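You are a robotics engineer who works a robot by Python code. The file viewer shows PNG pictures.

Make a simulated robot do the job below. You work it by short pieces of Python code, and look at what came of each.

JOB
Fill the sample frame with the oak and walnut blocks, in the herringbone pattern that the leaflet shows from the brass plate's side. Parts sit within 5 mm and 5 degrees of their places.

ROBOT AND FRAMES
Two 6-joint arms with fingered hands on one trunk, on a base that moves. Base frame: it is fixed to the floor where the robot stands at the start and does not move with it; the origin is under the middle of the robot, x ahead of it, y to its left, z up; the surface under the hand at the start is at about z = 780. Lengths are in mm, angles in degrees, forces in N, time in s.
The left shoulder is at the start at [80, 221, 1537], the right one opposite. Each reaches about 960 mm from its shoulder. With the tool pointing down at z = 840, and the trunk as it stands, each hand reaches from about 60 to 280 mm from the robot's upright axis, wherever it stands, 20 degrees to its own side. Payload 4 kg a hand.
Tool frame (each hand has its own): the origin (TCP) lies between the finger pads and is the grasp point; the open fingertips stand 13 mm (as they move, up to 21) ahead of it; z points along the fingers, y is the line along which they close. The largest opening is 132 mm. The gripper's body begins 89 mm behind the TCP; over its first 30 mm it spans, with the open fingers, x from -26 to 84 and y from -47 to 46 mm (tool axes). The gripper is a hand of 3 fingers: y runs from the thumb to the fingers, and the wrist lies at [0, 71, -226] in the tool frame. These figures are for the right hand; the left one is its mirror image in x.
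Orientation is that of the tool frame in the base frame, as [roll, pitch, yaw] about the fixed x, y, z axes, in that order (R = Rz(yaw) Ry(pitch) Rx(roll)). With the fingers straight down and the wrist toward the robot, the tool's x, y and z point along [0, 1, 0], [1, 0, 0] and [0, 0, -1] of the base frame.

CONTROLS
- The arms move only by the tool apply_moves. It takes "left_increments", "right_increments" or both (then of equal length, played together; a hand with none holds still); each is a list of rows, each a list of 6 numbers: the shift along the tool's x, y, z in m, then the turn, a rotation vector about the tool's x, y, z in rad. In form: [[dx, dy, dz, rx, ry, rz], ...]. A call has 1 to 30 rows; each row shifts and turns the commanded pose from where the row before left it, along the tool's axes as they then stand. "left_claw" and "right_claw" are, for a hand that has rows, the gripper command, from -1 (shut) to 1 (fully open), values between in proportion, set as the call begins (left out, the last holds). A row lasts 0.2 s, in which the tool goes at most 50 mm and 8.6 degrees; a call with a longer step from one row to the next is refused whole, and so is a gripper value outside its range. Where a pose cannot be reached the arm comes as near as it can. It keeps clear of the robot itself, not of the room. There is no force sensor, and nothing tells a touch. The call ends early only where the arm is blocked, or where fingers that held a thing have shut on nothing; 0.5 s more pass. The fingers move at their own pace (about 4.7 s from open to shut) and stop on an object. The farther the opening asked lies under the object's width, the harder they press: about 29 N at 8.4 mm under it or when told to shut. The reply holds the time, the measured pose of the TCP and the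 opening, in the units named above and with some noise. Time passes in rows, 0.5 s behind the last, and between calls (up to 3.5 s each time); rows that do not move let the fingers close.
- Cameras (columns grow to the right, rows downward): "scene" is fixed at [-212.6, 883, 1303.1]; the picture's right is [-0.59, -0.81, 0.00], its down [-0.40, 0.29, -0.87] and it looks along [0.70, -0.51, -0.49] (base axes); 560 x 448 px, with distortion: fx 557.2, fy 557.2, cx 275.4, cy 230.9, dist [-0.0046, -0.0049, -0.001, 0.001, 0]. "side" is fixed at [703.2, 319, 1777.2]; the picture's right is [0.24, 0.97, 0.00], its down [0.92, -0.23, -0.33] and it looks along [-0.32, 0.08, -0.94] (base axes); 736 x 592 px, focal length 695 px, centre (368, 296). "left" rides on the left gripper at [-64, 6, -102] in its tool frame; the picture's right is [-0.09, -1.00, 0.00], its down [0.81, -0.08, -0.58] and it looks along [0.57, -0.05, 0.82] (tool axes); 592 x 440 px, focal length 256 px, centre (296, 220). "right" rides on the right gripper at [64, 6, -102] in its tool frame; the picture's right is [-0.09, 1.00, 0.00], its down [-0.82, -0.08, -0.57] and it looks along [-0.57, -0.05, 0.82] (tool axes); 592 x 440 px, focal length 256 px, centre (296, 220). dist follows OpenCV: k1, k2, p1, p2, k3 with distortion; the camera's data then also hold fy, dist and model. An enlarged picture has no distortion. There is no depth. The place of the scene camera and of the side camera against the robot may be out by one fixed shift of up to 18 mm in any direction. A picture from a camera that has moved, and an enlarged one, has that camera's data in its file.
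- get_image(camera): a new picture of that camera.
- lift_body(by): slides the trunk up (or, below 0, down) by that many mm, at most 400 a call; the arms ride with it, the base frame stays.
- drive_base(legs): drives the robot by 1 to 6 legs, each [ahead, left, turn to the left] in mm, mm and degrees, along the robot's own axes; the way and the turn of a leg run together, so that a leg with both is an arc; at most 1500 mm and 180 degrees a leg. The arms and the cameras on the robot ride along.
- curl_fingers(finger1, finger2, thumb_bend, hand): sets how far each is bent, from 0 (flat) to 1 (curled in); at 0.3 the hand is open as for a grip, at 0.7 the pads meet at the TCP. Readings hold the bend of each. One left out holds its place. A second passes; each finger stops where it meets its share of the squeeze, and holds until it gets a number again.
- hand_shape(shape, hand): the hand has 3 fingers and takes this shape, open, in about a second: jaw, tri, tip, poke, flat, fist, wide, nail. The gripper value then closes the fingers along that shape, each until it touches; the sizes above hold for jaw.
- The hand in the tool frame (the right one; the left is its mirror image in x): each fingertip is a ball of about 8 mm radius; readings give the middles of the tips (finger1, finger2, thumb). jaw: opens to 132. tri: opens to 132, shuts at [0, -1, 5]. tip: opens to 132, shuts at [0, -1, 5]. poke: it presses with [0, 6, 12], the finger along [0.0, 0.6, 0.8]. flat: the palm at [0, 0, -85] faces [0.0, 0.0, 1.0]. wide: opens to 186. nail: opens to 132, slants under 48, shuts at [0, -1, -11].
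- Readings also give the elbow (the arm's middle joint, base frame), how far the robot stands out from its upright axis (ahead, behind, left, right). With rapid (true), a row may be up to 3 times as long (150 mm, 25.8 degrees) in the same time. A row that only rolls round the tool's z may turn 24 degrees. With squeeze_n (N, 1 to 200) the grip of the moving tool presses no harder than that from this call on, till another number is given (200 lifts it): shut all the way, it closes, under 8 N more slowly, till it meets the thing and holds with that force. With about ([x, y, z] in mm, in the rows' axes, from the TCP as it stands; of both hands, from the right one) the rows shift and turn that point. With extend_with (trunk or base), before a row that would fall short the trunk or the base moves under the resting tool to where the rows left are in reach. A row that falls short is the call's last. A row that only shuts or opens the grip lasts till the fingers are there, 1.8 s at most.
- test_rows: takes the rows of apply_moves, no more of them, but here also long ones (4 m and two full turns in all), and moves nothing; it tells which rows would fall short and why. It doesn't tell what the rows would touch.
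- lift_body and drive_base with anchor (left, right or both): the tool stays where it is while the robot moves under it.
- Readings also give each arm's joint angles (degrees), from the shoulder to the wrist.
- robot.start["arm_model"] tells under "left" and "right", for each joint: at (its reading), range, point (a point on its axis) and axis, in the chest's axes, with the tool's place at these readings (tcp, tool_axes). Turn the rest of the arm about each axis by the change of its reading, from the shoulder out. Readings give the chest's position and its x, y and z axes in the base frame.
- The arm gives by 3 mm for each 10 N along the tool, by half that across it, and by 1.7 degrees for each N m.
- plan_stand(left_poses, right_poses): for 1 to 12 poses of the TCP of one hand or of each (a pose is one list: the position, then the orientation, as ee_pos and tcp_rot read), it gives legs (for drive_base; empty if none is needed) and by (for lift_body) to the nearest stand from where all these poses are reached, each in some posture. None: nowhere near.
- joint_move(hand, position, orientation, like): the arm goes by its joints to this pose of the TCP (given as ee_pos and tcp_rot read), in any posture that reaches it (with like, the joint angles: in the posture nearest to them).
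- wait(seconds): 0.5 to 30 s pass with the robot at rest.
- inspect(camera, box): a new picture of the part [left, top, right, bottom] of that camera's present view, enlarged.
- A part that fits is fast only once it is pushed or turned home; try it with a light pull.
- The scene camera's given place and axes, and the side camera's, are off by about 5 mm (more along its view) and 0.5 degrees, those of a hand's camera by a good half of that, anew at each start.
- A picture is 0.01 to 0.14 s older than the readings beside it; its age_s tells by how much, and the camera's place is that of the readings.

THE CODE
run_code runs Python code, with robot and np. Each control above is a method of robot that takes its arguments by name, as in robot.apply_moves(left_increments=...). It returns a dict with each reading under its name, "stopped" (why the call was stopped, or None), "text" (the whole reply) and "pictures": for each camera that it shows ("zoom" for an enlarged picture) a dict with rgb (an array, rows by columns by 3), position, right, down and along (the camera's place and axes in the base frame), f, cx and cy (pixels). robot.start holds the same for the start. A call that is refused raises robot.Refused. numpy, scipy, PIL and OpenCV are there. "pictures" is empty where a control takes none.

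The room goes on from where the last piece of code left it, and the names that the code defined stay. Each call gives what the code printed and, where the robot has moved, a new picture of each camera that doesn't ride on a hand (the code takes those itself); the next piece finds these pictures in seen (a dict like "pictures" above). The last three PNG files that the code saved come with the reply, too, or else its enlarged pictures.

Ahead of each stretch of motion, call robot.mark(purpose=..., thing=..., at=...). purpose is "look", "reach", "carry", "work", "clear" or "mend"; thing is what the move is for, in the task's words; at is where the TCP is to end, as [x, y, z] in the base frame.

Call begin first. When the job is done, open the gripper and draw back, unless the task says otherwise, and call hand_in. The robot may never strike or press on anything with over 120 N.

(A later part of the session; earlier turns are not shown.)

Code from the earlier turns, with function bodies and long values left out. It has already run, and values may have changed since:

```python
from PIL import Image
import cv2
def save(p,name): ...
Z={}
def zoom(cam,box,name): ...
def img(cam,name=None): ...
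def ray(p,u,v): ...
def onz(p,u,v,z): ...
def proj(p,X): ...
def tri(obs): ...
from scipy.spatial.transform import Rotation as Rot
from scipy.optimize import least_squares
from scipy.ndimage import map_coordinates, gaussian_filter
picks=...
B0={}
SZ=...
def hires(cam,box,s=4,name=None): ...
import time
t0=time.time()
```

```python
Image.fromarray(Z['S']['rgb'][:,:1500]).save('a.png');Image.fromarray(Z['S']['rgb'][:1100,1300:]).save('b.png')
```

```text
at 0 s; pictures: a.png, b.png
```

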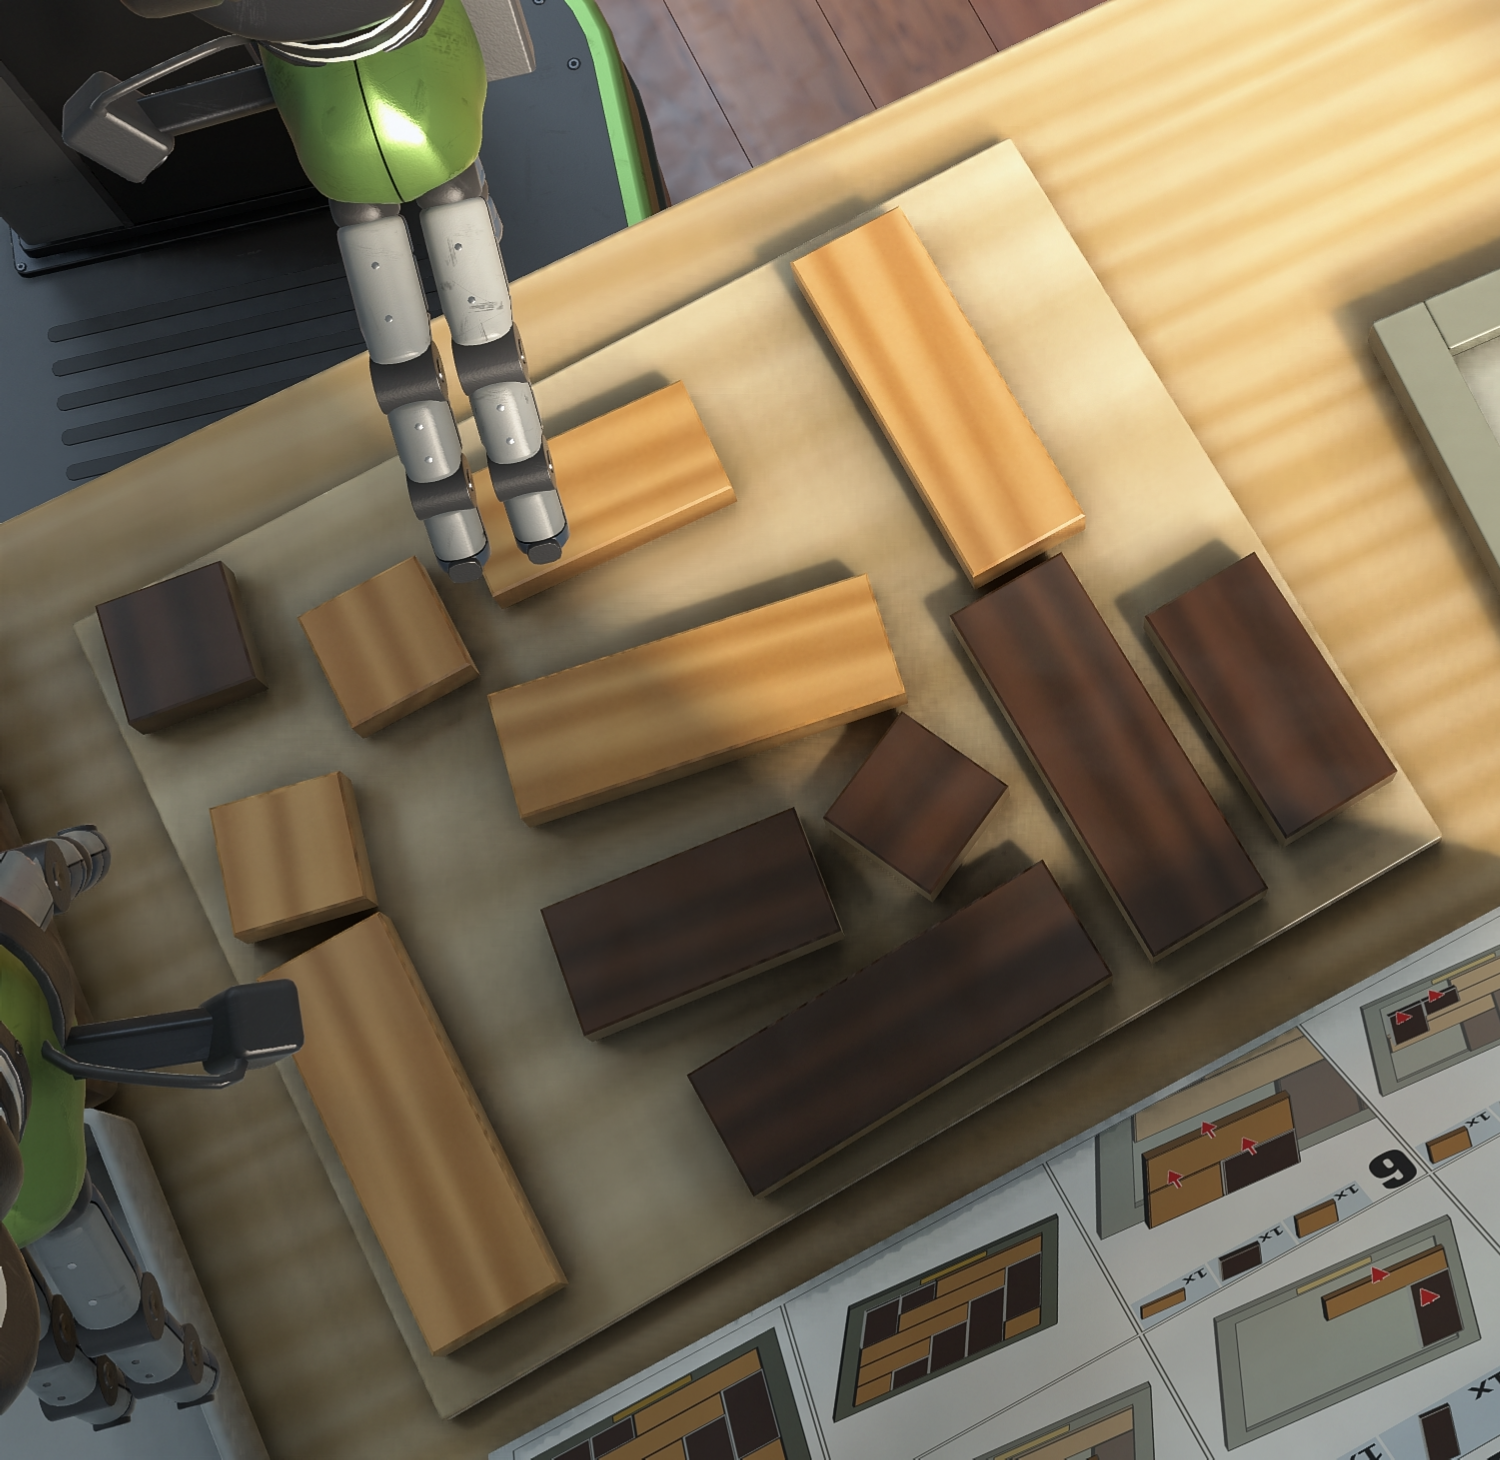

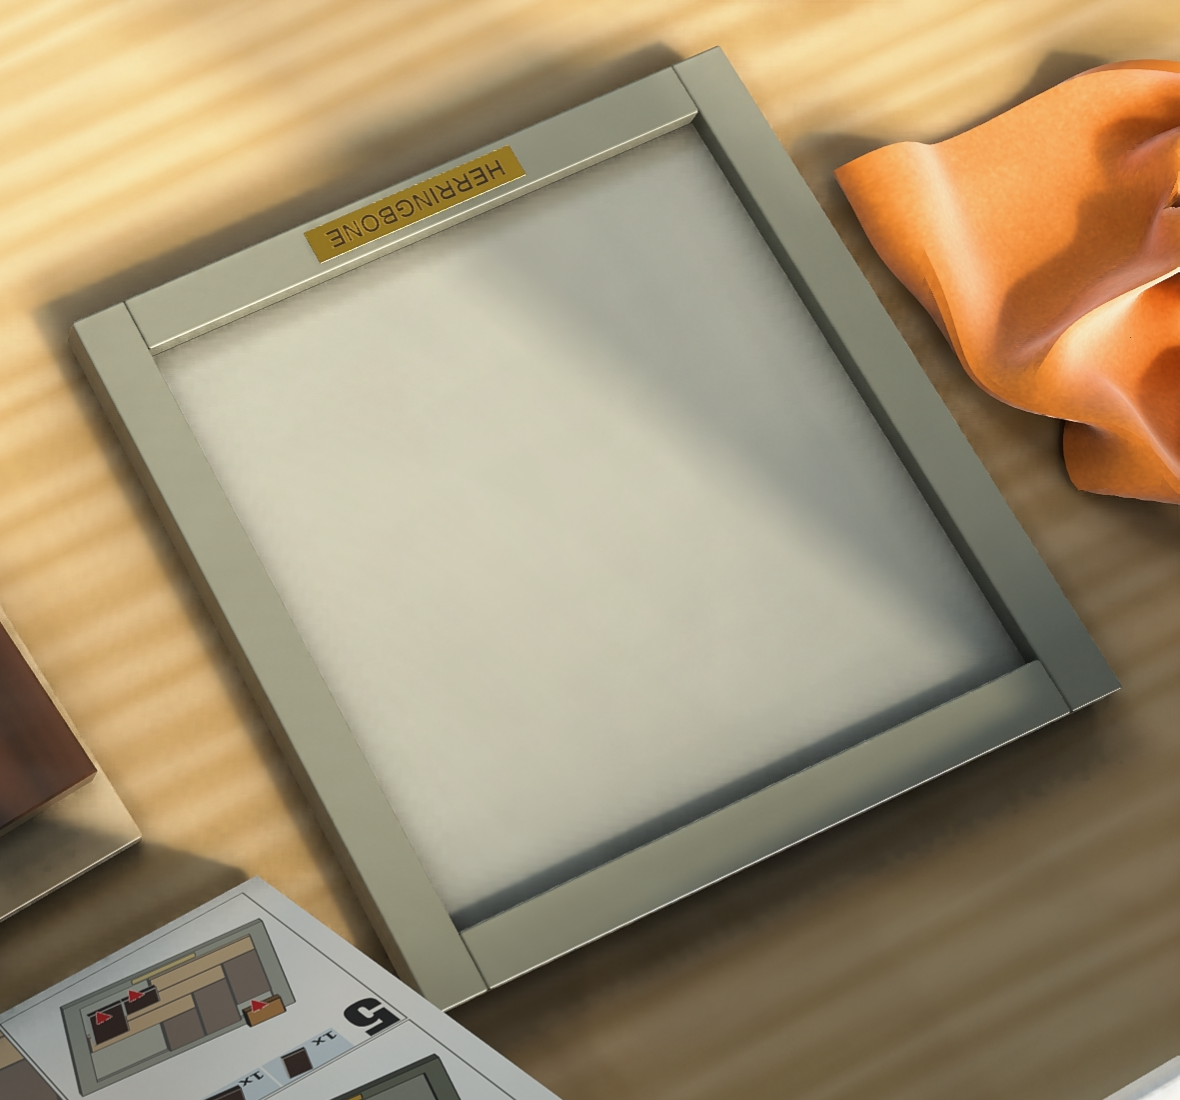

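```python
OB={'S':{'O3a':[(791,263),(898,207),(1086,518),(974,582)],'O3b':[(487,694),(866,574),(906,692),(524,818)],
 'O3c':[(382,912),(563,1282),(436,1355)],'O2':[(681,379),(735,487),(497,597)],'O1a':[(298,618),(413,556),(473,664),(355,729)],
 'O1b':[(209,809),(339,771),(368,896),(236,937)],'W1a':[(95,605),(221,561),(256,679),(130,724)],'W1b':[(902,712),(1008,785),(930,895),(824,819)],
 'W2a':[(540,909),(794,807),(843,929),(586,1035)],'W2b':[(1147,614),(1254,552),(1397,771),(1287,837)],'W3a':[(951,614),(1060,553),(1268,886),(1154,955)],'W3b':[(687,1075),(1042,859),(1112,972),(754,1196)],
 'Fo':[(1374,324),(2019,45),(2422,688)],'Fi':[(1450,349),(1997,112),(2338,659),(1760,932)],'Ff':[(1994,122)]},
'C':{'O3a':[(1175,801),(1238,756),(1534,871),(1474,925)],'O3a_':[(1176,836),(1473,960),(1531,905)],'O3b':[(1248,702),(1322,739),(1534,638),(1462,604)],'O3b_':[(1323,772),(1248,734)],
 'O3c':[(1274,488),(1323,460),(1552,527),(1508,560)],'O2':[(1460,756),(1554,791),(1668,705),(1579,673)],'O2_':[(1459,788),(1552,825)],
 'O1a':[(1558,649),(1609,610),(1695,637),(1649,677)],'O1b':[(1520,563),(1584,536),(1655,568),(1591,597)],'W1a':[(1690,617),(1740,585),(1829,616),(1775,649)],'W1a_':[(1772,678)],
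 'W1b':[(1143,680),(1164,632),(1262,642),(1246,690)],'W2a':[(1212,613),(1340,550),(1411,578),(1282,644)],'W2b':[(857,744),(925,701),(1096,766),(1028,812)],'W2b_':[(858,777),(1028,848),(1095,799)],
 'W3a':[(929,681),(994,643),(1244,737),(1181,781)],'W3b':[(1018,633),(1190,528),(1264,552),(1098,660)],
 'Fo':[(560,714),(995,978),(306,1396)],'Fb':[(994,1015),(315,1438)],'Fi':[(548,750),(912,978),(338,1323),(2,990)],'Ff':[(549,768)]},
'L':{'O3a':[(559,884),(573,996)],'O3b':[(492,280),(662,285),(607,800),(478,767)],'O3b_':[(683,286),(627,779)],'O2':[(794,349),(1021,328),(955,742),(774,725)],'O1a':[(706,31),(716,278),(931,239)],
 'W2a':[(252,273),(387,267),(409,608),(292,593)],'W2a_':[(418,266),(434,595)],'W3b':[(102,401),(203,379),(308,788),(217,783)],'W1b':[(304,686),(391,631),(461,753),(371,798)],
 'W3a':[(225,818),(535,843),(551,959),(254,914)],'W2b':[(282,947),(472,977),(491,1073),(308,1035)],
 'Fo':[(640,1254),(243,1390)],'Fb':[(655,1222)],'Fi':[(188,1111),(594,1270),(253,1376)],'Ff':[(269,1370)]},
'R':{'O3c':[(614,227),(1049,16),(1082,197),(686,365)],'O1b':[(463,262),(598,237),(642,386),(518,404)],'O1a':[(185,146),(304,75),(414,243),(300,299)],'O1a_':[(433,238),(333,78)],'W1a':[(259,380),(376,349),(445,475),(337,500)],'W1a_':[(399,340),(463,459)],'O2':[(78,92),(203,29)]}}
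names=list(B0)
def corr(p,c):
    q=dict(p);Rm=Rot.from_rotvec(np.radians(c[3:6])).as_matrix()
    q['position']=p['position']+c[:3]
    for k in ['right','down','along']: q[k]=Rm@p[k]
    return q
def rect(x,y,th,L,W,z):
    c,s=np.cos(np.radians(th)),np.sin(np.radians(th))
    return np.array([[x+c*a*L/2-s*b*W/2,y+s*a*L/2+c*b*W/2,z] for a,b in [(1,1),(-1,1),(-1,-1),(1,-1)]])
def unpack(v):
    d=dict(cam={k:v[6*i:6*i+6] for i,k in enumerate('SCLR')});i=24
    d['B']={k:v[i+3*j:i+3*j+3] for j,k in enumerate(names)};i+=36
    d['w'],d['L2'],d['L3'],d['zt'],d['h'],d['fx'],d['fy'],d['fth'],d['Fo'],d['Fi'],d['fz'],d['fb'],d['ff']=v[i:i+13]
    d['sh']=v[i+13:i+16]
    return d
def corners(d,k):
    if k[0]=='F':
        s=d['Fo'] if k in('Fo','Fb') else d['Fi'];z={'Fo':d['fz'],'Fi':d['fz'],'Fb':d['fb'],'Ff':d['ff']}[k]
        return rect(d['fx'],d['fy'],d['fth'],s,s,z)
    z=d['zt']-(d['h'] if k.endswith('_') else 0);k=k.rstrip('_')
    return rect(*d['B'][k],{'1':d['w'],'2':d['L2'],'3':d['L3']}[k[1]],d['w'],z)
def res(v,show=False):
    d=unpack(v);out=[]
    for c in OB:
        q=corr(Z[c],d['cam'][c]);e=[]
        for k,pts in OB[c].items():
            P=proj(q,corners(d,k))
            for pt in pts:
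                j=np.argmin(np.linalg.norm(P-pt,axis=1));e.append(P[j]-pt)
                if show and np.linalg.norm(e[-1])>3:print(c,k,pt,e[-1])
        if show:print(c,'rms',np.sqrt(np.mean(np.square(e))))
        out+=list(np.ravel(e))
        cc=d['cam'][c]
        out+=list((cc[:3]-d['sh'])/4)+list(cc[3:]/0.35) if c in 'SC' else list(cc[:3]/2)+list(cc[3:]/0.25)
    out+=list(d['sh']/10)
    return np.array(out)
v0=np.r_[np.zeros(24),np.ravel([B0[k] for k in names]),46,93,140,802,18,481,682,10.5,280,238,795,777,785,0,0,0]
s=least_squares(res,v0,loss='soft_l1',f_scale=3);s=least_squares(res,s.x,loss='soft_l1',f_scale=2);res(s.x,True);D=unpack(s.x)
np.set_printoptions(precision=2)
for k,x in D.items(): print(k,x)
```

```text
S O3a (974, 582) [ 0.6 -4.2]
S O2 (497, 597) [-3.  -0.1]
S rms 1.06174925100582
C O3b (1462, 604) [-3.1  0.2]
C O3b_ (1248, 734) [-0.5 -3.1]
C O1a (1609, 610) [-4.   0.7]
C W1a (1690, 617) [ 0.7 -3. ]
C W1a (1740, 585) [ 4.4 -1.2]
C W2b (1028, 812) [-0.7  3.3]
C Fi (338, 1323) [-3.7 -2.4]
C rms 1.3329704287494022
L O2 (1021, 328) [-4.6  4.5]
L O1a (931, 239) [-1.7 -2.7]
L Fo (243, 1390) [-2.1 -2.2]
L Fi (253, 1376) [7.3 5.3]
L rms 1.4548439923333443
R O2 (203, 29) [2.6 1.7]
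R rms 1.0015168498988747
cam {'S': array([-3.82,  5.85,  6.02, -0.03,  0.16, -0.03]), 'C': array([-0.32,  7.37,  5.37, -0.06, -0.06,  0.1 ]), 'L': array([-0.17, -2.23,  1.45,  0.11, -0.09, -0.1 ]), 'R': array([ 0.24,  1.89, -1.7 ,  0.  , -0.19,  0.06])}
B {'O3a': array([346.2 , 358.59,  16.07]), 'O3b': array([439.61, 248.57, -85.19]), 'O3c': array([565.06, 122.34,  16.07]), 'O2': array([353.13, 225.38, -77.72]), 'O1a': array([393.08, 142.38,  16.21]), 'O1b': array([461.29,  96.99, -86.93]), 'W1a': array([375.11,  68.78, -82.59]), 'W1b': array([497.11, 316.56,  41.06]), 'W2a': array([518.6 , 230.77, -81.59]), 'W2b': array([488.86, 449.34,  17.35]), 'W3a': array([494.64, 387.1 ,  16.79]), 'W3b': array([571.41, 294.34, -72.56])}
w 47.11468430925188
L2 95.35995304201357
L3 143.1477022830239
zt 802.8161948399352
h 16.661108409268287
fx 472.57596265632907
fy 691.0194325317889
fth 10.376444361143573
Fo 283.5371777494598
Fi 240.36688988837867
fz 796.9124602506217
fb 779.1246272540728
ff 787.6840348699518
sh [-1.91  6.13  5.28]
at 0 s; pictures: none, as the robot has not moved
```

```python
def up(p,k=2): return cv2.resize(p['rgb'],None,fx=k,fy=k,interpolation=cv2.INTER_CUBIC)
def zz(cam,box): return robot.inspect(camera=cam,box=[int(round(b)) for b in box])['pictures']['zoom']
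Image.fromarray(up(zz('scene',[330,232,423,306]))).save('a.png')
Image.fromarray(up(zz('left',[330,45,428,118]))).save('b.png')
Image.fromarray(up(zz('scene',[350,110,443,186]))).save('c.png')
```

```text
at 0 s; pictures: a.png, b.png, c.png
```

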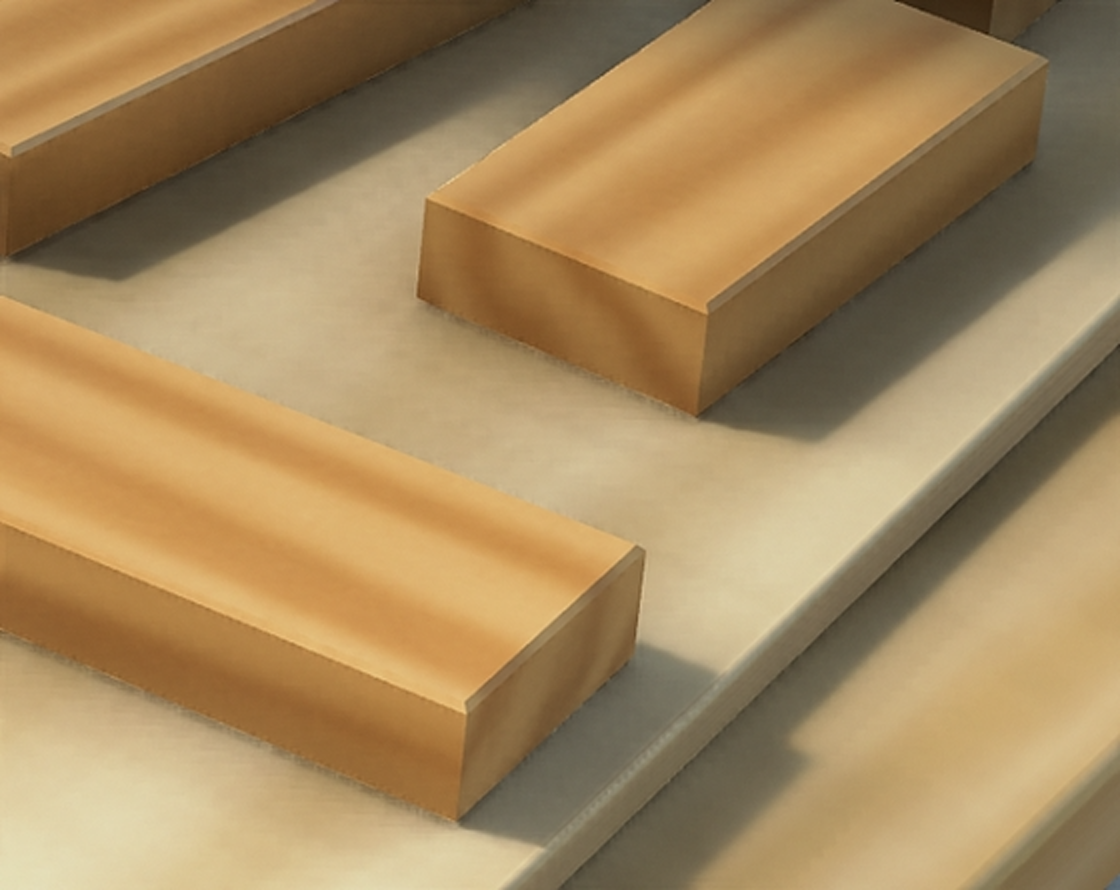

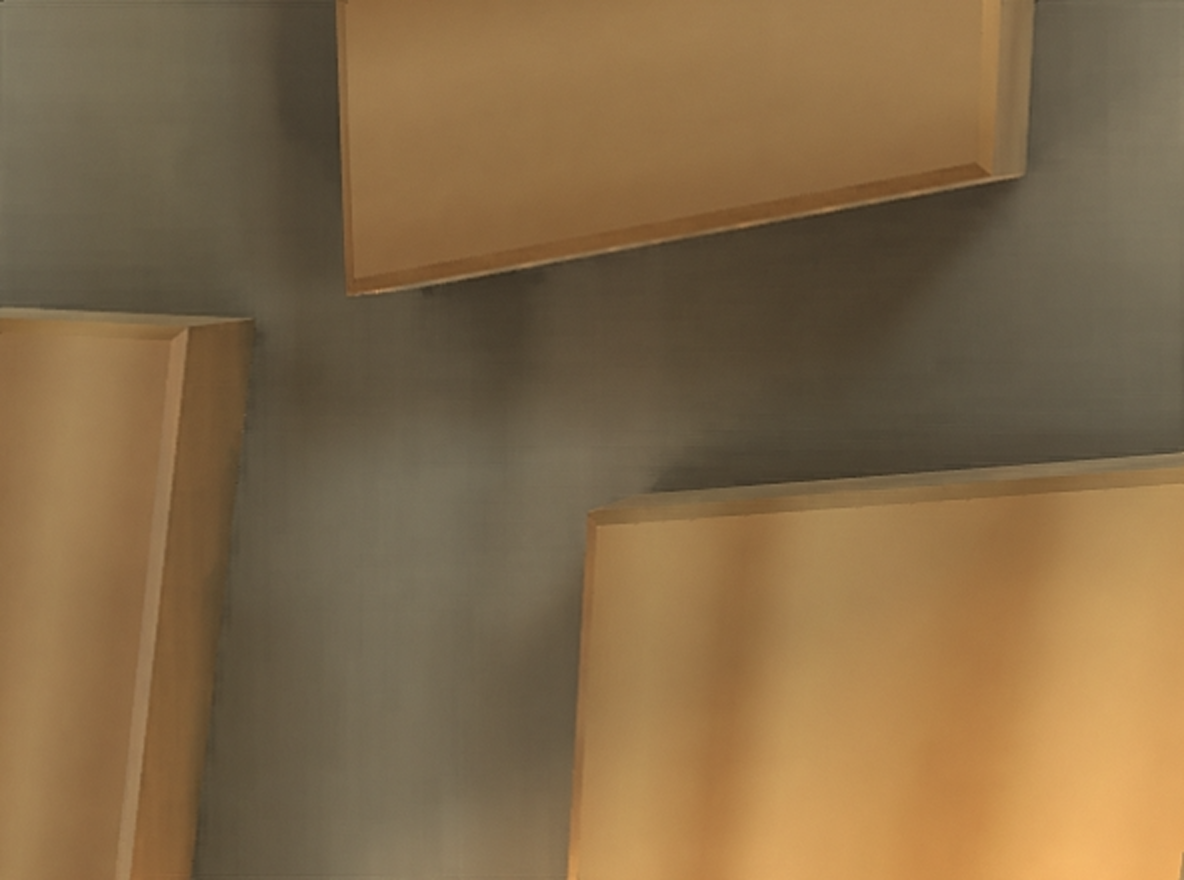

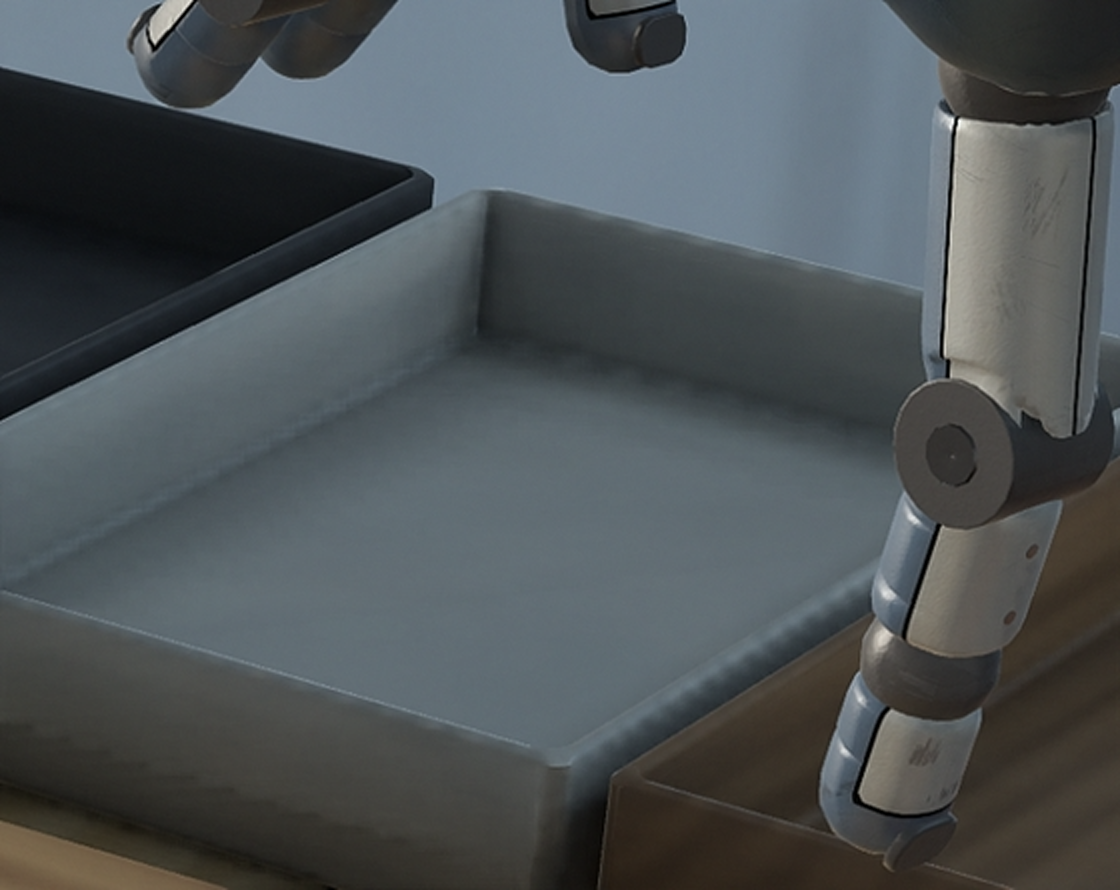

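```python
def T_(p,R=None):
    T=np.eye(4);T[:3,3]=p
    if R is not None:T[:3,:3]=R
    return T
def Rz(a): return Rot.from_euler('z',a,degrees=True).as_matrix()
def ap(T,X): return np.asarray(X)@T[:3,:3].T+T[:3,3]
SG=[(1,1),(-1,1),(-1,-1),(1,-1)]
FACES=[[3,2,1,0],[8,9,10,11]]+[[i,(i+1)%4,4+(i+1)%4,4+i] for i in range(4)]+[[4+i,4+(i+1)%4,8+(i+1)%4,8+i] for i in range(4)]
EDG={}
for fi,f in enumerate(FACES):
    for i in range(4): EDG.setdefault(tuple(sorted((f[i],f[(i+1)%4]))),[]).append(fi)
def bbox(L,W,H,ch,c=(0,0,0)):
    return np.array([[a*L/2,b*W/2,0] for a,b in SG]+[[a*L/2,b*W/2,H-ch] for a,b in SG]+[[a*(L/2-ch),b*(W/2-ch),H] for a,b in SG])+c
def planes(V):
    N=np.array([np.cross(V[f[2]]-V[f[0]],V[f[3]]-V[f[1]]) for f in FACES]);N/=np.linalg.norm(N,axis=1)[:,None]
    return N,np.array([N[i]@V[f[0]] for i,f in enumerate(FACES)])
G=dict(w=47.2,L2=95.2,L3=143.2,h=18.,ch=1.,zm=786.,Fo=284.,Fi=240.4,fz=797.5,fb=779.3,ff=787.6,fch=0.5)
def blockV(k,T,G): return ap(T,bbox({'1':G['w'],'2':G['L2'],'3':G['L3']}[k[1]],G['w'],G['h'],G['ch']))
def frameV(fp,G):
    T=T_([fp[0],fp[1],0],Rz(fp[2]));b=(G['Fo']-G['Fi'])/2;m=(G['Fo']+G['Fi'])/4;H=G['fz']-G['ff']
    return {'Fn':ap(T,bbox(b,G['Fi'],H,G['fch'],(-m,0,G['ff']))),'Ff':ap(T,bbox(b,G['Fi'],H,G['fch'],(m,0,G['ff']))),
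            'Fl':ap(T,bbox(G['Fo'],b,H,G['fch'],(0,m,G['ff']))),'Fr':ap(T,bbox(G['Fo'],b,H,G['fch'],(0,-m,G['ff'])))}
INNER={'Fn':(0,3),'Ff':(1,2),'Fl':(2,3),'Fr':(0,1)}
def hidden(o,X,bodies,skip,caps=()):
    h=np.zeros(len(X),bool);Dv=X-o;Ln=np.linalg.norm(Dv,axis=1)
    for k,(N,dd) in bodies.items():
        if k==skip: continue
        den=Dv@N.T;num=dd-N@o
        with np.errstate(all='ignore'):t=num/den
        t0=np.where(den<0,t,-1e9).max(1);t1=np.where(den>0,t,1e9).min(1)
        h|=(t0<t1)&(t0<1-0.3/Ln)&(t1>0)
    for c,r in caps:
        t=np.clip((Dv@(c-o))/Ln**2,0,1);h|=np.linalg.norm(o+Dv*t[:,None]-c,axis=1)<r
    return h
def samples(q,Vs,use=None,step=6,caps=()):
    PL={k:planes(V) for k,V in Vs.items()};o=q['position'];out=[];Hh,Ww=q['rgb'].shape[:2]
    for k,V in Vs.items():
        if use is not None and k not in use: continue
        N,dd=PL[k];fr=(N@o-dd)>0
        for (a,b),(f1,f2) in EDG.items():
            if not(fr[f1] or fr[f2]): continue
            if k[0]=='F' and a<4 and (a,b)!=INNER[k]: continue
            Ln=np.linalg.norm(V[b]-V[a])
            if Ln<8 or (k[0]=='F' and Ln<50): continue
            n=max(1,int((Ln-4)/step));t=(2+(np.arange(n)+.5)*(Ln-4)/n)/Ln
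            X=V[a]+t[:,None]*(V[b]-V[a]);e=(V[b]-V[a])/Ln*step*0.35
            ok=((X-o)@q['along']>20)&~hidden(o,X+e,PL,k,caps)&~hidden(o,X-e,PL,k,caps)
            P=proj(q,X);E=(proj(q,X+e)-proj(q,X-e))/2
            ok&=(P[:,0]>12)&(P[:,1]>12)&(P[:,0]<Ww-12)&(P[:,1]<Hh-12)&(np.linalg.norm(E,axis=1)>1.2)
            for i in np.where(ok)[0]: out.append(dict(k=k,a=a,b=b,t=t[i],P=P[i],E=E[i],sil=fr[f1]!=fr[f2],s=q['f']/((X[i]-o)@q['along'])))
    return out
def search(q,sm,win,thr=2.0):
    if 'fl' not in q: q['fl']=gaussian_filter(np.sqrt(q['rgb'].astype(np.float32)+4)*16,(0.7,0.7,0))
    out=[]
    for s in sm:
        w=max(1.5,win*s['s']);n=np.array([-s['E'][1],s['E'][0]]);n/=np.linalg.norm(n)
        ds=np.arange(-np.ceil(w)-2,np.ceil(w)+2.01,0.5);XY=s['P']-0.5+ds[:,None,None]*n+np.linspace(-1,1,7)[None,:,None]*s['E']
        pr=cv2.remap(q['fl'],XY[...,0].astype(np.float32),XY[...,1].astype(np.float32),cv2.INTER_LINEAR,borderMode=cv2.BORDER_REPLICATE).mean(1)
        g=np.linalg.norm(pr[2:]-pr[:-2],axis=1);d=ds[1:-1]
        pk=[i for i in range(1,len(g)-1) if g[i]>=g[i-1] and g[i]>g[i+1] and abs(d[i])<=w and g[i]>thr]
        if not pk: continue
        i=max(pk,key=lambda i:g[i]*np.exp(-0.5*(d[i]/w)**2))
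        off=d[i]+0.5*0.5*(g[i-1]-g[i+1])/(g[i-1]-2*g[i]+g[i+1])
        out.append(dict(s,Q=s['P']+off*n,n=n,g=g[i],off=off))
    return out
def pack(ms,keys):
    ix={k:i for i,k in enumerate(keys)}
    return dict(a=np.array([ix[m['k']]*12+m['a'] for m in ms],int),b=np.array([ix[m['k']]*12+m['b'] for m in ms],int),t=np.array([m['t'] for m in ms]).reshape(-1,1),Q=np.array([m['Q'] for m in ms]).reshape(-1,2),n=np.array([m['n'] for m in ms]).reshape(-1,2),w=np.array([(1 if m['sil'] else .6)*min(1,m['g']/8)**.5/np.hypot(0.45,0.06*m['s']) for m in ms]))
def eres(q,VV,pk):
    if len(pk['a'])==0: return np.zeros(0)
    X=VV[pk['a']]*(1-pk['t'])+VV[pk['b']]*pk['t'];return ((proj(q,X)-pk['Q'])*pk['n']).sum(1)*pk['w']
def efit(model,v,prior,wins,use=None,caps=None,step=6):
    # model(v)-> list of (camera, bodies)
    for win,silonly in wins:
        M=model(v);pks=[];mss=[]
        for j,(q,Vs) in enumerate(M):
            sm=samples(q,Vs,use,step,caps[j] if caps else ())
            ms=search(q,[s for s in sm if s['sil'] or not silonly],win);mss.append(ms);pks.append(pack(ms,list(Vs)))
        f=lambda v:np.concatenate([eres(q,np.concatenate(list(Vs.values())),pk) for (q,Vs),pk in zip(model(v),pks)]+[prior(v)])
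        s=least_squares(f,v,loss='cauchy',f_scale=max(1,win*1.5),max_nfev=25,diff_step=None);v=s.x
    cov=np.linalg.pinv(s.jac.T@s.jac)
    return v,np.sqrt(np.diag(cov)),mss,np.median(np.abs(s.fun))
def prep(q):
    if 'fl' not in q: q['fl']=gaussian_filter(np.sqrt(q['rgb'].astype(np.float32)+4)*16,(0.7,0.7,0))
    return q
for c in 'SCLR': prep(Z[c])
GK=['w','L2','L3','h','ch','zm','Fo','Fi','fz','ff','fch']
def model0(v):
    g=dict(G);g.update(zip(GK,v[63:74]))
    Vs={k:blockV(k,T_([v[24+3*j],v[25+3*j],g['zm']],Rz(v[26+3*j])),g) for j,k in enumerate(names)};Vs.update(frameV(v[60:63],g))
    return [(corr(Z[c],v[6*i:6*i+6]),Vs) for i,c in enumerate('SCLR')]
def prior0(v):
    sh=v[74:77]
    return np.r_[(v[0:3]-sh)/4,v[3:6]/.35,(v[6:9]-sh)/4,v[9:12]/.35,v[12:15]/2,v[15:18]/.25,v[18:21]/2,v[21:24]/.25,sh/10]*0.5
v1=np.r_[s.x[:60],D['fx'],D['fy'],D['fth'],[G[k] for k in GK],D['sh']]
t0=time.time()
v1,sd,mss,md=efit(model0,v1,prior0,[(1.2,True),(0.7,True),(0.5,False),(0.4,False)])
print(time.time()-t0,md,[len(m) for m in mss]);print(v1[:24].reshape(4,6));print(v1[24:63].reshape(-1,3));print(dict(zip(GK,v1[63:74].round(2))),sd[63:74])
```

```text
6.757148742675781 0.22410779636665076 [2012, 1599, 1654, 371]
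[[-2.64  4.31  4.28  0.08  0.29  0.02]
 [ 0.48  5.75  4.71 -0.05 -0.1   0.11]
 [-0.5  -2.28  2.16  0.12 -0.08 -0.08]
 [ 0.54  1.88 -2.62  0.03  0.03  0.01]]
[[345.61 358.57  15.89]
 [439.12 248.73 -85.22]
 [564.27 122.45  15.93]
 [352.85 225.4  -77.79]
 [392.69 142.58  15.89]
 [460.98  97.32 -87.24]
 [374.86  69.21 -82.5 ]
 [496.39 316.75  40.89]
 [518.2  230.91 -81.49]
 [488.32 449.18  17.3 ]
 [494.34 386.97  16.73]
 [571.02 294.49 -72.53]
 [471.67 690.5   10.43]]
{'w': np.float64(47.31), 'L2': np.float64(95.17), 'L3': np.float64(143.02), 'h': np.float64(18.02), 'ch': np.float64(1.01), 'zm': np.float64(786.67), 'Fo': np.float64(283.95), 'Fi': np.float64(240.61), 'fz': np.float64(798.3), 'ff': np.float64(788.42), 'fch': np.float64(0.02)} [0.42 0.85 1.27 0.16 0.01 5.45 2.52 2.14 5.4  5.45 0.02]
at 0 s; pictures: none, as the robot has not moved
```

```python
G.update(zip(GK,v1[63:74]));G['fch']=0.3
CC={c:v1[6*i:6*i+6].copy() for i,c in enumerate('SCLR')}
BP={k:v1[24+3*j:27+3*j].copy() for j,k in enumerate(names)};FP=v1[60:63].copy()
S=corr(Z['S'],CC['S']);C=corr(Z['C'],CC['C']);Lq=corr(Z['L'],CC['L'])
print('table edge',onz(S,0,522,780),onz(S,1112,0,780))
print('leaflet bottom left',tri([(S,1557,877),(C,712,778),(Lq,258,1040)]))
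print('leaflet bottom right',tri([(S,489,1452),(C,1270,481)]))
S0=corr(robot.start['pictures']['side'],CC['S']);C0=corr(robot.start['pictures']['scene'],CC['C'])
print('leaflet top left',tri([(S0,607,501),(C,426,139)]))
hires('scene',[330,200,560,448],3,'cb');hires('side',[20,0,320,360],3,'sb')
```

```text
table edge [304.93   5.34 780.  ] [192.14 465.55 780.  ]
leaflet bottom left (array([574.07, 534.08, 780.64]), [0.8, 0.3, 0.8])
leaflet bottom right (array([672.97, 128.24, 781.14]), [0.3, 0.3])
leaflet top left (array([ 720.16,  569.74, 1040.97]), [0.5, 0.5])
at 0 s; pictures: cb.png, sb.png
```

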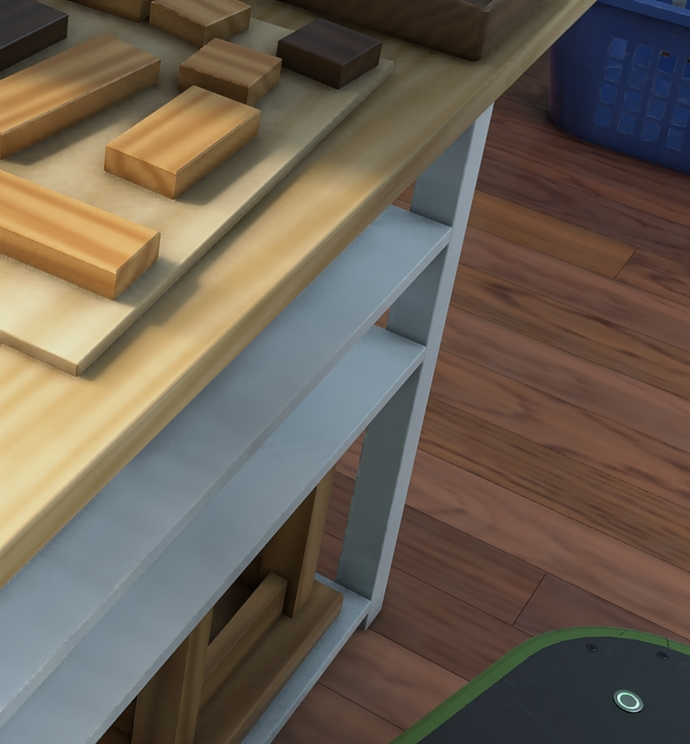

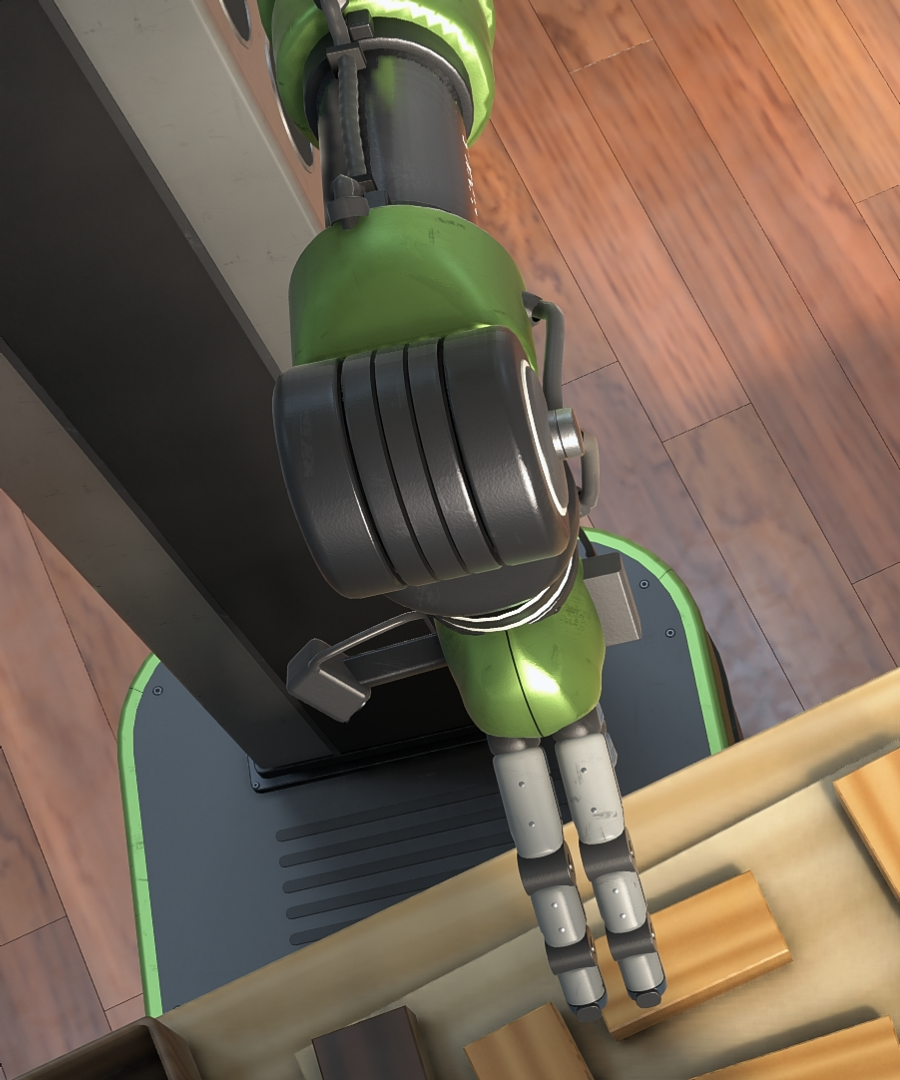

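```python
cb=corr(Z['cb'],CC['C']);sb=corr(Z['sb'],CC['S'])
nT=np.array([np.cos(np.radians(13.75)),np.sin(np.radians(13.75)),0]);tT=np.array([-nT[1],nT[0],0])
P=onz(cb,367,630,0);print('leg',P,P@nT)
for z in (200,250,300):
    print(z,'base front',onz(cb,390,744,z),onz(cb,515,648,z),onz(cb,689,640,z),'sides',onz(sb,143,1015,z),onz(sb,118,740,z),onz(sb,730,745,z),onz(sb,590,528,z))
AM=robot.start['arm_model']
def rotv(ax,a):
    ax=np.asarray(ax,float);ax=ax/np.linalg.norm(ax);K=np.array([[0,-ax[2],ax[1]],[ax[2],0,-ax[0]],[-ax[1],ax[0],0]]);return np.eye(3)+np.sin(a)*K+(1-np.cos(a))*K@K
JI=[0,1,3,4,5,6]
def fk(hand,q):
    m=AM[hand];T=np.eye(4);pts=[];axs=[]
    for i in JI:
        p=np.array(m['point'][i]);pts.append(ap(T,p));axs.append(T[:3,:3]@np.array(m['axis'][i]))
        Rm=rotv(m['axis'][i],np.radians(q[i]-m['at'][i]));T=T@T_(p-Rm@p,Rm)
    U,_,Vt=np.linalg.svd(np.array(m['tool_axes']).T)
    return T@T_(m['tcp'],U@Vt),np.array(pts),np.array(axs)
def ik(hand,Tg,q0,it=40,clip=True):
    q=np.array(q0,float);rg=np.array(AM[hand]['range'])
    for _ in range(it):
        T,p,a=fk(hand,q);e=np.r_[Tg[:3,3]-T[:3,3],200*Rot.from_matrix(Tg[:3,:3]@T[:3,:3].T).as_rotvec()]
        if np.linalg.norm(e)<0.05:break
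        J=np.r_[np.cross(a,T[:3,3]-p).T,200*a.T];dq=np.degrees(J.T@np.linalg.solve(J@J.T+25*np.eye(6),e))
        dq*=min(1,25/np.abs(dq).max());q[JI]+=dq
        if clip:q=np.clip(q,rg[:,0],rg[:,1])
    mg=np.minimum(q-rg[:,0],rg[:,1]-q)[JI]
    return q,np.linalg.norm(e),mg.min()
def chestT(r): return T_(r['chest position'],Rot.from_matrix(np.array(r['chest axes']).T).as_matrix())
def toolT(r,h='left'): return T_(r[h+'_ee_pos'],Rot.from_euler('xyz',r[h+'_tcp_rot'],degrees=True).as_matrix())
def down(p,yaw):  # yaw: direction of tool y (thumb->fingers)
    return T_(p,Rz(yaw)@np.array([[0,1,0],[1,0,0],[0,0,-1.]]).T)
r0=robot.start
print(chestT(r0)@fk('left',r0['left_joint angles'])[0]);print(toolT(r0))
# yaw range by distance from the shoulder and trunk height
for zc in (1537,1480,1420,1360,1300,1240):
    line=[]
    for dist in (250,300,350,400,450,500,550,600,650,700):
        ok=[];q=np.array([0,20,0,70,30,-90,70.])
        for yaw in range(0,181,10):
            Tg=np.linalg.inv(T_([0,0,zc]))@down([77+dist,220,815],yaw)
            qq,e,mg=ik('left',Tg,[0,20,0,70,0,-90,0] if yaw==0 else q,clip=False)
            if e<0.5:q=qq
            elif yaw==0:q=np.array([0,20,0,70,0,-90,0.])
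            else: q=np.r_[0,20,0,70,qq[4:]]
            if e<0.5 and mg>2 and qq[3]>25: ok.append(yaw)
        line.append(f"{dist}:{min(ok)}-{max(ok)}" if ok else f"{dist}:--")
    print(zc,'  '.join(line))
```

```text
leg [ 447.08 -252.22    0.  ] 374.31591381487266
200 base front [259.48   2.63 200.  ] [ 259.89 -163.21  200.  ] [ 178.15 -290.72  200.  ] sides [  89.23 -256.61  200.  ] [-152.76 -253.15  200.  ] [-27.2  236.41 200.  ] [-254.78  158.54  200.  ]
250 base front [238.2   42.63 250.  ] [ 238.59 -115.73  250.  ] [ 160.54 -237.49  250.  ] sides [ 108.56 -238.28  250.  ] [-125.78 -234.92  250.  ] [ -4.19 239.16 250.  ] [-224.58  163.75  250.  ]
300 base front [216.91  82.62 300.  ] [217.29 -68.25 300.  ] [ 142.92 -184.26  300.  ] sides [ 127.89 -219.94  300.  ] [ -98.8 -216.7  300. ] [ 18.82 241.91 300.  ] [-194.37  168.96  300.  ]
[[ -0.     0.87   0.48 367.55]
 [  1.     0.     0.   221.71]
 [ -0.     0.48  -0.87 988.99]
 [  0.     0.     0.     1.  ]]
[[  0.     0.88   0.48 370.2 ]
 [  1.     0.    -0.   222.1 ]
 [ -0.     0.48  -0.88 988.5 ]
 [  0.     0.     0.     1.  ]]
1537 250:30-170  300:30-170  350:10-170  400:0-170  450:30-170  500:90-170  550:130-170  600:--  650:--  700:--
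1480 250:60-170  300:60-170  350:60-170  400:50-170  450:40-170  500:30-170  550:90-170  600:130-170  650:--  700:--
1420 250:80-170  300:80-170  350:80-170  400:70-170  450:70-170  500:60-170  550:40-170  600:90-170  650:130-170  700:--
1360 250:90-170  300:90-170  350:90-170  400:90-170  450:80-170  500:80-170  550:60-170  600:60-170  650:110-170  700:150-170
1300 250:100-170  300:100-170  350:100-170  400:100-170  450:90-170  500:90-170  550:80-170  600:70-170  650:80-170  700:130-170
1240 250:120-130  300:120-170  350:110-160  400:110-160  450:110-160  500:100-160  550:90-170  600:80-170  650:70-170  700:110-170
at 0 s; pictures: none, as the robot has not moved
```

```python
PITCH=47.9
CELL={'P1':(1,0,'O3'),'P2':(0,2,'W3'),'P3':(2,1,'O3'),'P4':(1,3,'W3'),'P5':(2,3.5,'W2'),'P6':(3,2,'O3'),'P7':(4,.5,'W2'),'P8':(3,0,'W1'),'P9':(0,4,'O1'),'P10':(4,4,'O1'),'P11':(3,4,'W1'),'P12':(3.5,3,'O2')}
def FT(fp=None):
    fp=FP if fp is None else fp
    return T_([fp[0],fp[1],0],Rz(fp[2]))
def cellxy(k): c,r,_=CELL[k];return ap(FT(),[(r-2)*PITCH,-(c-2)*PITCH,0])[:2]
def evalp(base,zc,xy,yaw,z):
    Tc=T_([base[0],base[1],0],Rz(base[2]))@T_([3,2,zc]);Tg=np.linalg.inv(Tc)@down([*xy,z],yaw)
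    rad=np.degrees(np.arctan2(Tg[1,3]-220,Tg[0,3]-77));rel=yaw-base[2]-rad
    q,e,mg=ik('left',Tg,[rad,20,0,80,SG5*np.sign(rel)*30,-80,SG7*rel],clip=False)
    return q,(min(mg,q[3]-22) if e<0.5 else -50)
q=np.array([0,20,0,70,0,-90,0.])
for yaw in range(0,121,20): q,e,mg=ik('left',np.linalg.inv(T_([0,0,1420]))@down([527,220,815],yaw),q,clip=False)
print(q);SG5=np.sign(q[4]);SG7=np.sign(q[6])
s1=[('O3a',BP['O3a'][:2],105.9,814),('P1',cellxy('P1'),190.4,820),('W3a',BP['W3a'][:2],196.7,804),('W3a',BP['W3a'][:2],194,804),('P2',cellxy('P2'),190.4,815)]
for zc in (1400,1430,1460,1490):
    print(zc,[(k,[round(evalp([0,0,0],zc,xy,yaw,z+dz)[1],1) for dz in(0,45)]) for k,xy,yaw,z in s1])
s2=[('P2',190.4),('W3b',107.5),('P4',190.4),('O3c',105.9),('P3',190.4),('O3b',94.8),('P6',100.4),('W2b',107.3),('P5',100.4),('W1b',130.9),('P8',190.4),('W2a',98.5),('P7',190.4),('O1b',92.8),('P9',190.4),('O1a',105.9),('P10',190.4),('W1a',97.5),('P11',100.4),('O2',102.2),('P12',100.4)]
out=[]
for bx in (-30,0,30):
  for by in (160,190,220,250):
    for zc in (1360,1385,1410,1435):
        m=[min(evalp([bx,by,13.75],zc,cellxy(k) if k[0]=='P' else BP[k][:2],yaw,z)[1] for z in ((820 if k[0]=='P' else 810),855)) for k,yaw in s2]
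        out.append((round(min(m),1),bx,by,zc,np.round(m).astype(int)))
out.sort(key=lambda x:-x[0])
for o in out[:8]:print(o)
```

```text
[  8.44   5.66   0.    88.78  37.42 -79.94 109.69]
1400 [('O3a', [np.float64(2.9), np.float64(-2.8)]), ('P1', [np.float64(41.2), np.float64(39.0)]), ('W3a', [np.float64(-0.9), np.float64(-1.5)]), ('W3a', [np.float64(2.9), np.float64(1.9)]), ('P2', [-50, np.float64(15.2)])]
1430 [('O3a', [np.float64(6.8), np.float64(1.0)]), ('P1', [np.float64(38.5), np.float64(41.2)]), ('W3a', [np.float64(-0.4), np.float64(-1.1)]), ('W3a', [np.float64(3.6), np.float64(2.5)]), ('P2', [-50, np.float64(1.1)])]
1460 [('O3a', [np.float64(10.8), np.float64(4.9)]), ('P1', [np.float64(31.0), np.float64(41.2)]), ('W3a', [np.float64(0.2), np.float64(-0.6)]), ('W3a', [np.float64(4.5), np.float64(3.2)]), ('P2', [-50, -50])]
1490 [('O3a', [np.float64(14.8), np.float64(8.8)]), ('P1', [np.float64(21.3), np.float64(35.0)]), ('W3a', [np.float64(0.9), np.float64(-0.1)]), ('W3a', [np.float64(5.6), np.float64(4.1)]), ('P2', [-50, -50])]
(np.float64(4.9), 30, 190, 1435, array([33, 37, 25, 32, 24, 30,  6, 21, 13, 36, 20, 35, 10, 42, 28, 35,  5, 35, 11, 37, 12]))
(np.float64(3.0), 30, 190, 1410, array([31, 34, 23, 38, 22, 27,  3, 18, 10, 34, 19, 32,  9, 38, 28, 33,  4, 33, 13, 33,  8]))
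(np.float64(2.6), 0, 190, 1385, array([27, 32, 21, 34, 18, 24,  3, 17, 11, 33, 15, 29,  6, 36, 25, 33,  3, 34, 14, 31,  8]))
(np.float64(2.5), 30, 160, 1410, array([34, 32, 27, 42, 26, 24,  2, 16, 11, 38, 23, 29, 14, 36, 27, 36,  8, 36, 11, 31,  8]))
(np.float64(1.2), -30, 190, 1360, array([24, 31, 18, 29, 15, 21,  3, 15,  8, 32, 11, 28,  4, 33, 23, 34,  1, 35,  2, 27,  9]))
(np.float64(1.0), 0, 190, 1410, array([29, 35, 22, 28, 20, 27,  6, 20,  6, 35, 16, 33,  7, 39, 25, 35,  3, 36,  1, 35, 12]))
(np.float64(0.8), 30, 220, 1435, array([30, 39, 22, 26, 20, 33,  7, 24, 13, 32, 15, 37,  5, 44, 26, 32,  1, 33, 17, 38, 12]))
(np.float64(0.3), 30, 220, 1410, array([28, 36, 20, 33, 19, 30,  4, 21,  9, 30, 14, 34,  4, 41, 25, 30,  0, 31, 13, 35,  9]))
at 0 s; pictures: none, as the robot has not moved
```

```python
for i in range(3):
    r=robot.get_image(camera='left');print({k:v for k,v in r.items() if k!='pictures'},r['pictures']['left']['position'])
print(robot.test_rows(left_increments=[[0,0,0.01,0,0,0]]))
for h,k in(('left','l0'),('right','r0')):
    T=toolT(robot.start,h);p=Z[k];print(ap(np.linalg.inv(T),p['position']),(np.array([p['right'],p['down'],p['along']])@T[:3,:3]).round(4).tolist())
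```

```text
{'stopped': None, 'text': 'taken', 'taken': ''} [ 326.   156.3 1080.2]
{'stopped': None, 'text': 'taken', 'taken': ''} [ 326.   156.3 1080.2]
{'stopped': None, 'text': 'taken', 'taken': ''} [ 326.   156.3 1080.2]
{'stopped': None, 'text': 'every row is in reach\nleft fingertips at the last pose, as now bent (base frame): [[441.0, 209.0, 1012.0], [441.0, 233.0, 1012.0], [310.0, 221.0, 940.0]]', 'every row is in reach': '', 'left fingertips at the last pose, as now bent (base frame)': [[441.0, 209.0, 1012.0], [441.0, 233.0, 1012.0], [310.0, 221.0, 940.0]], 'pictures': {}}
[ -66.2     5.43 -101.39] [[-0.0932, -0.9957, 0.002], [0.8127, -0.0774, -0.5775], [0.5751, -0.0523, 0.8164]]
[  63.02    5.42 -101.82] [[-0.0926, 0.9957, 0.0009], [-0.8145, -0.0752, -0.5752], [-0.5728, -0.0541, 0.8179]]
at 0 s; pictures: scene, side
```

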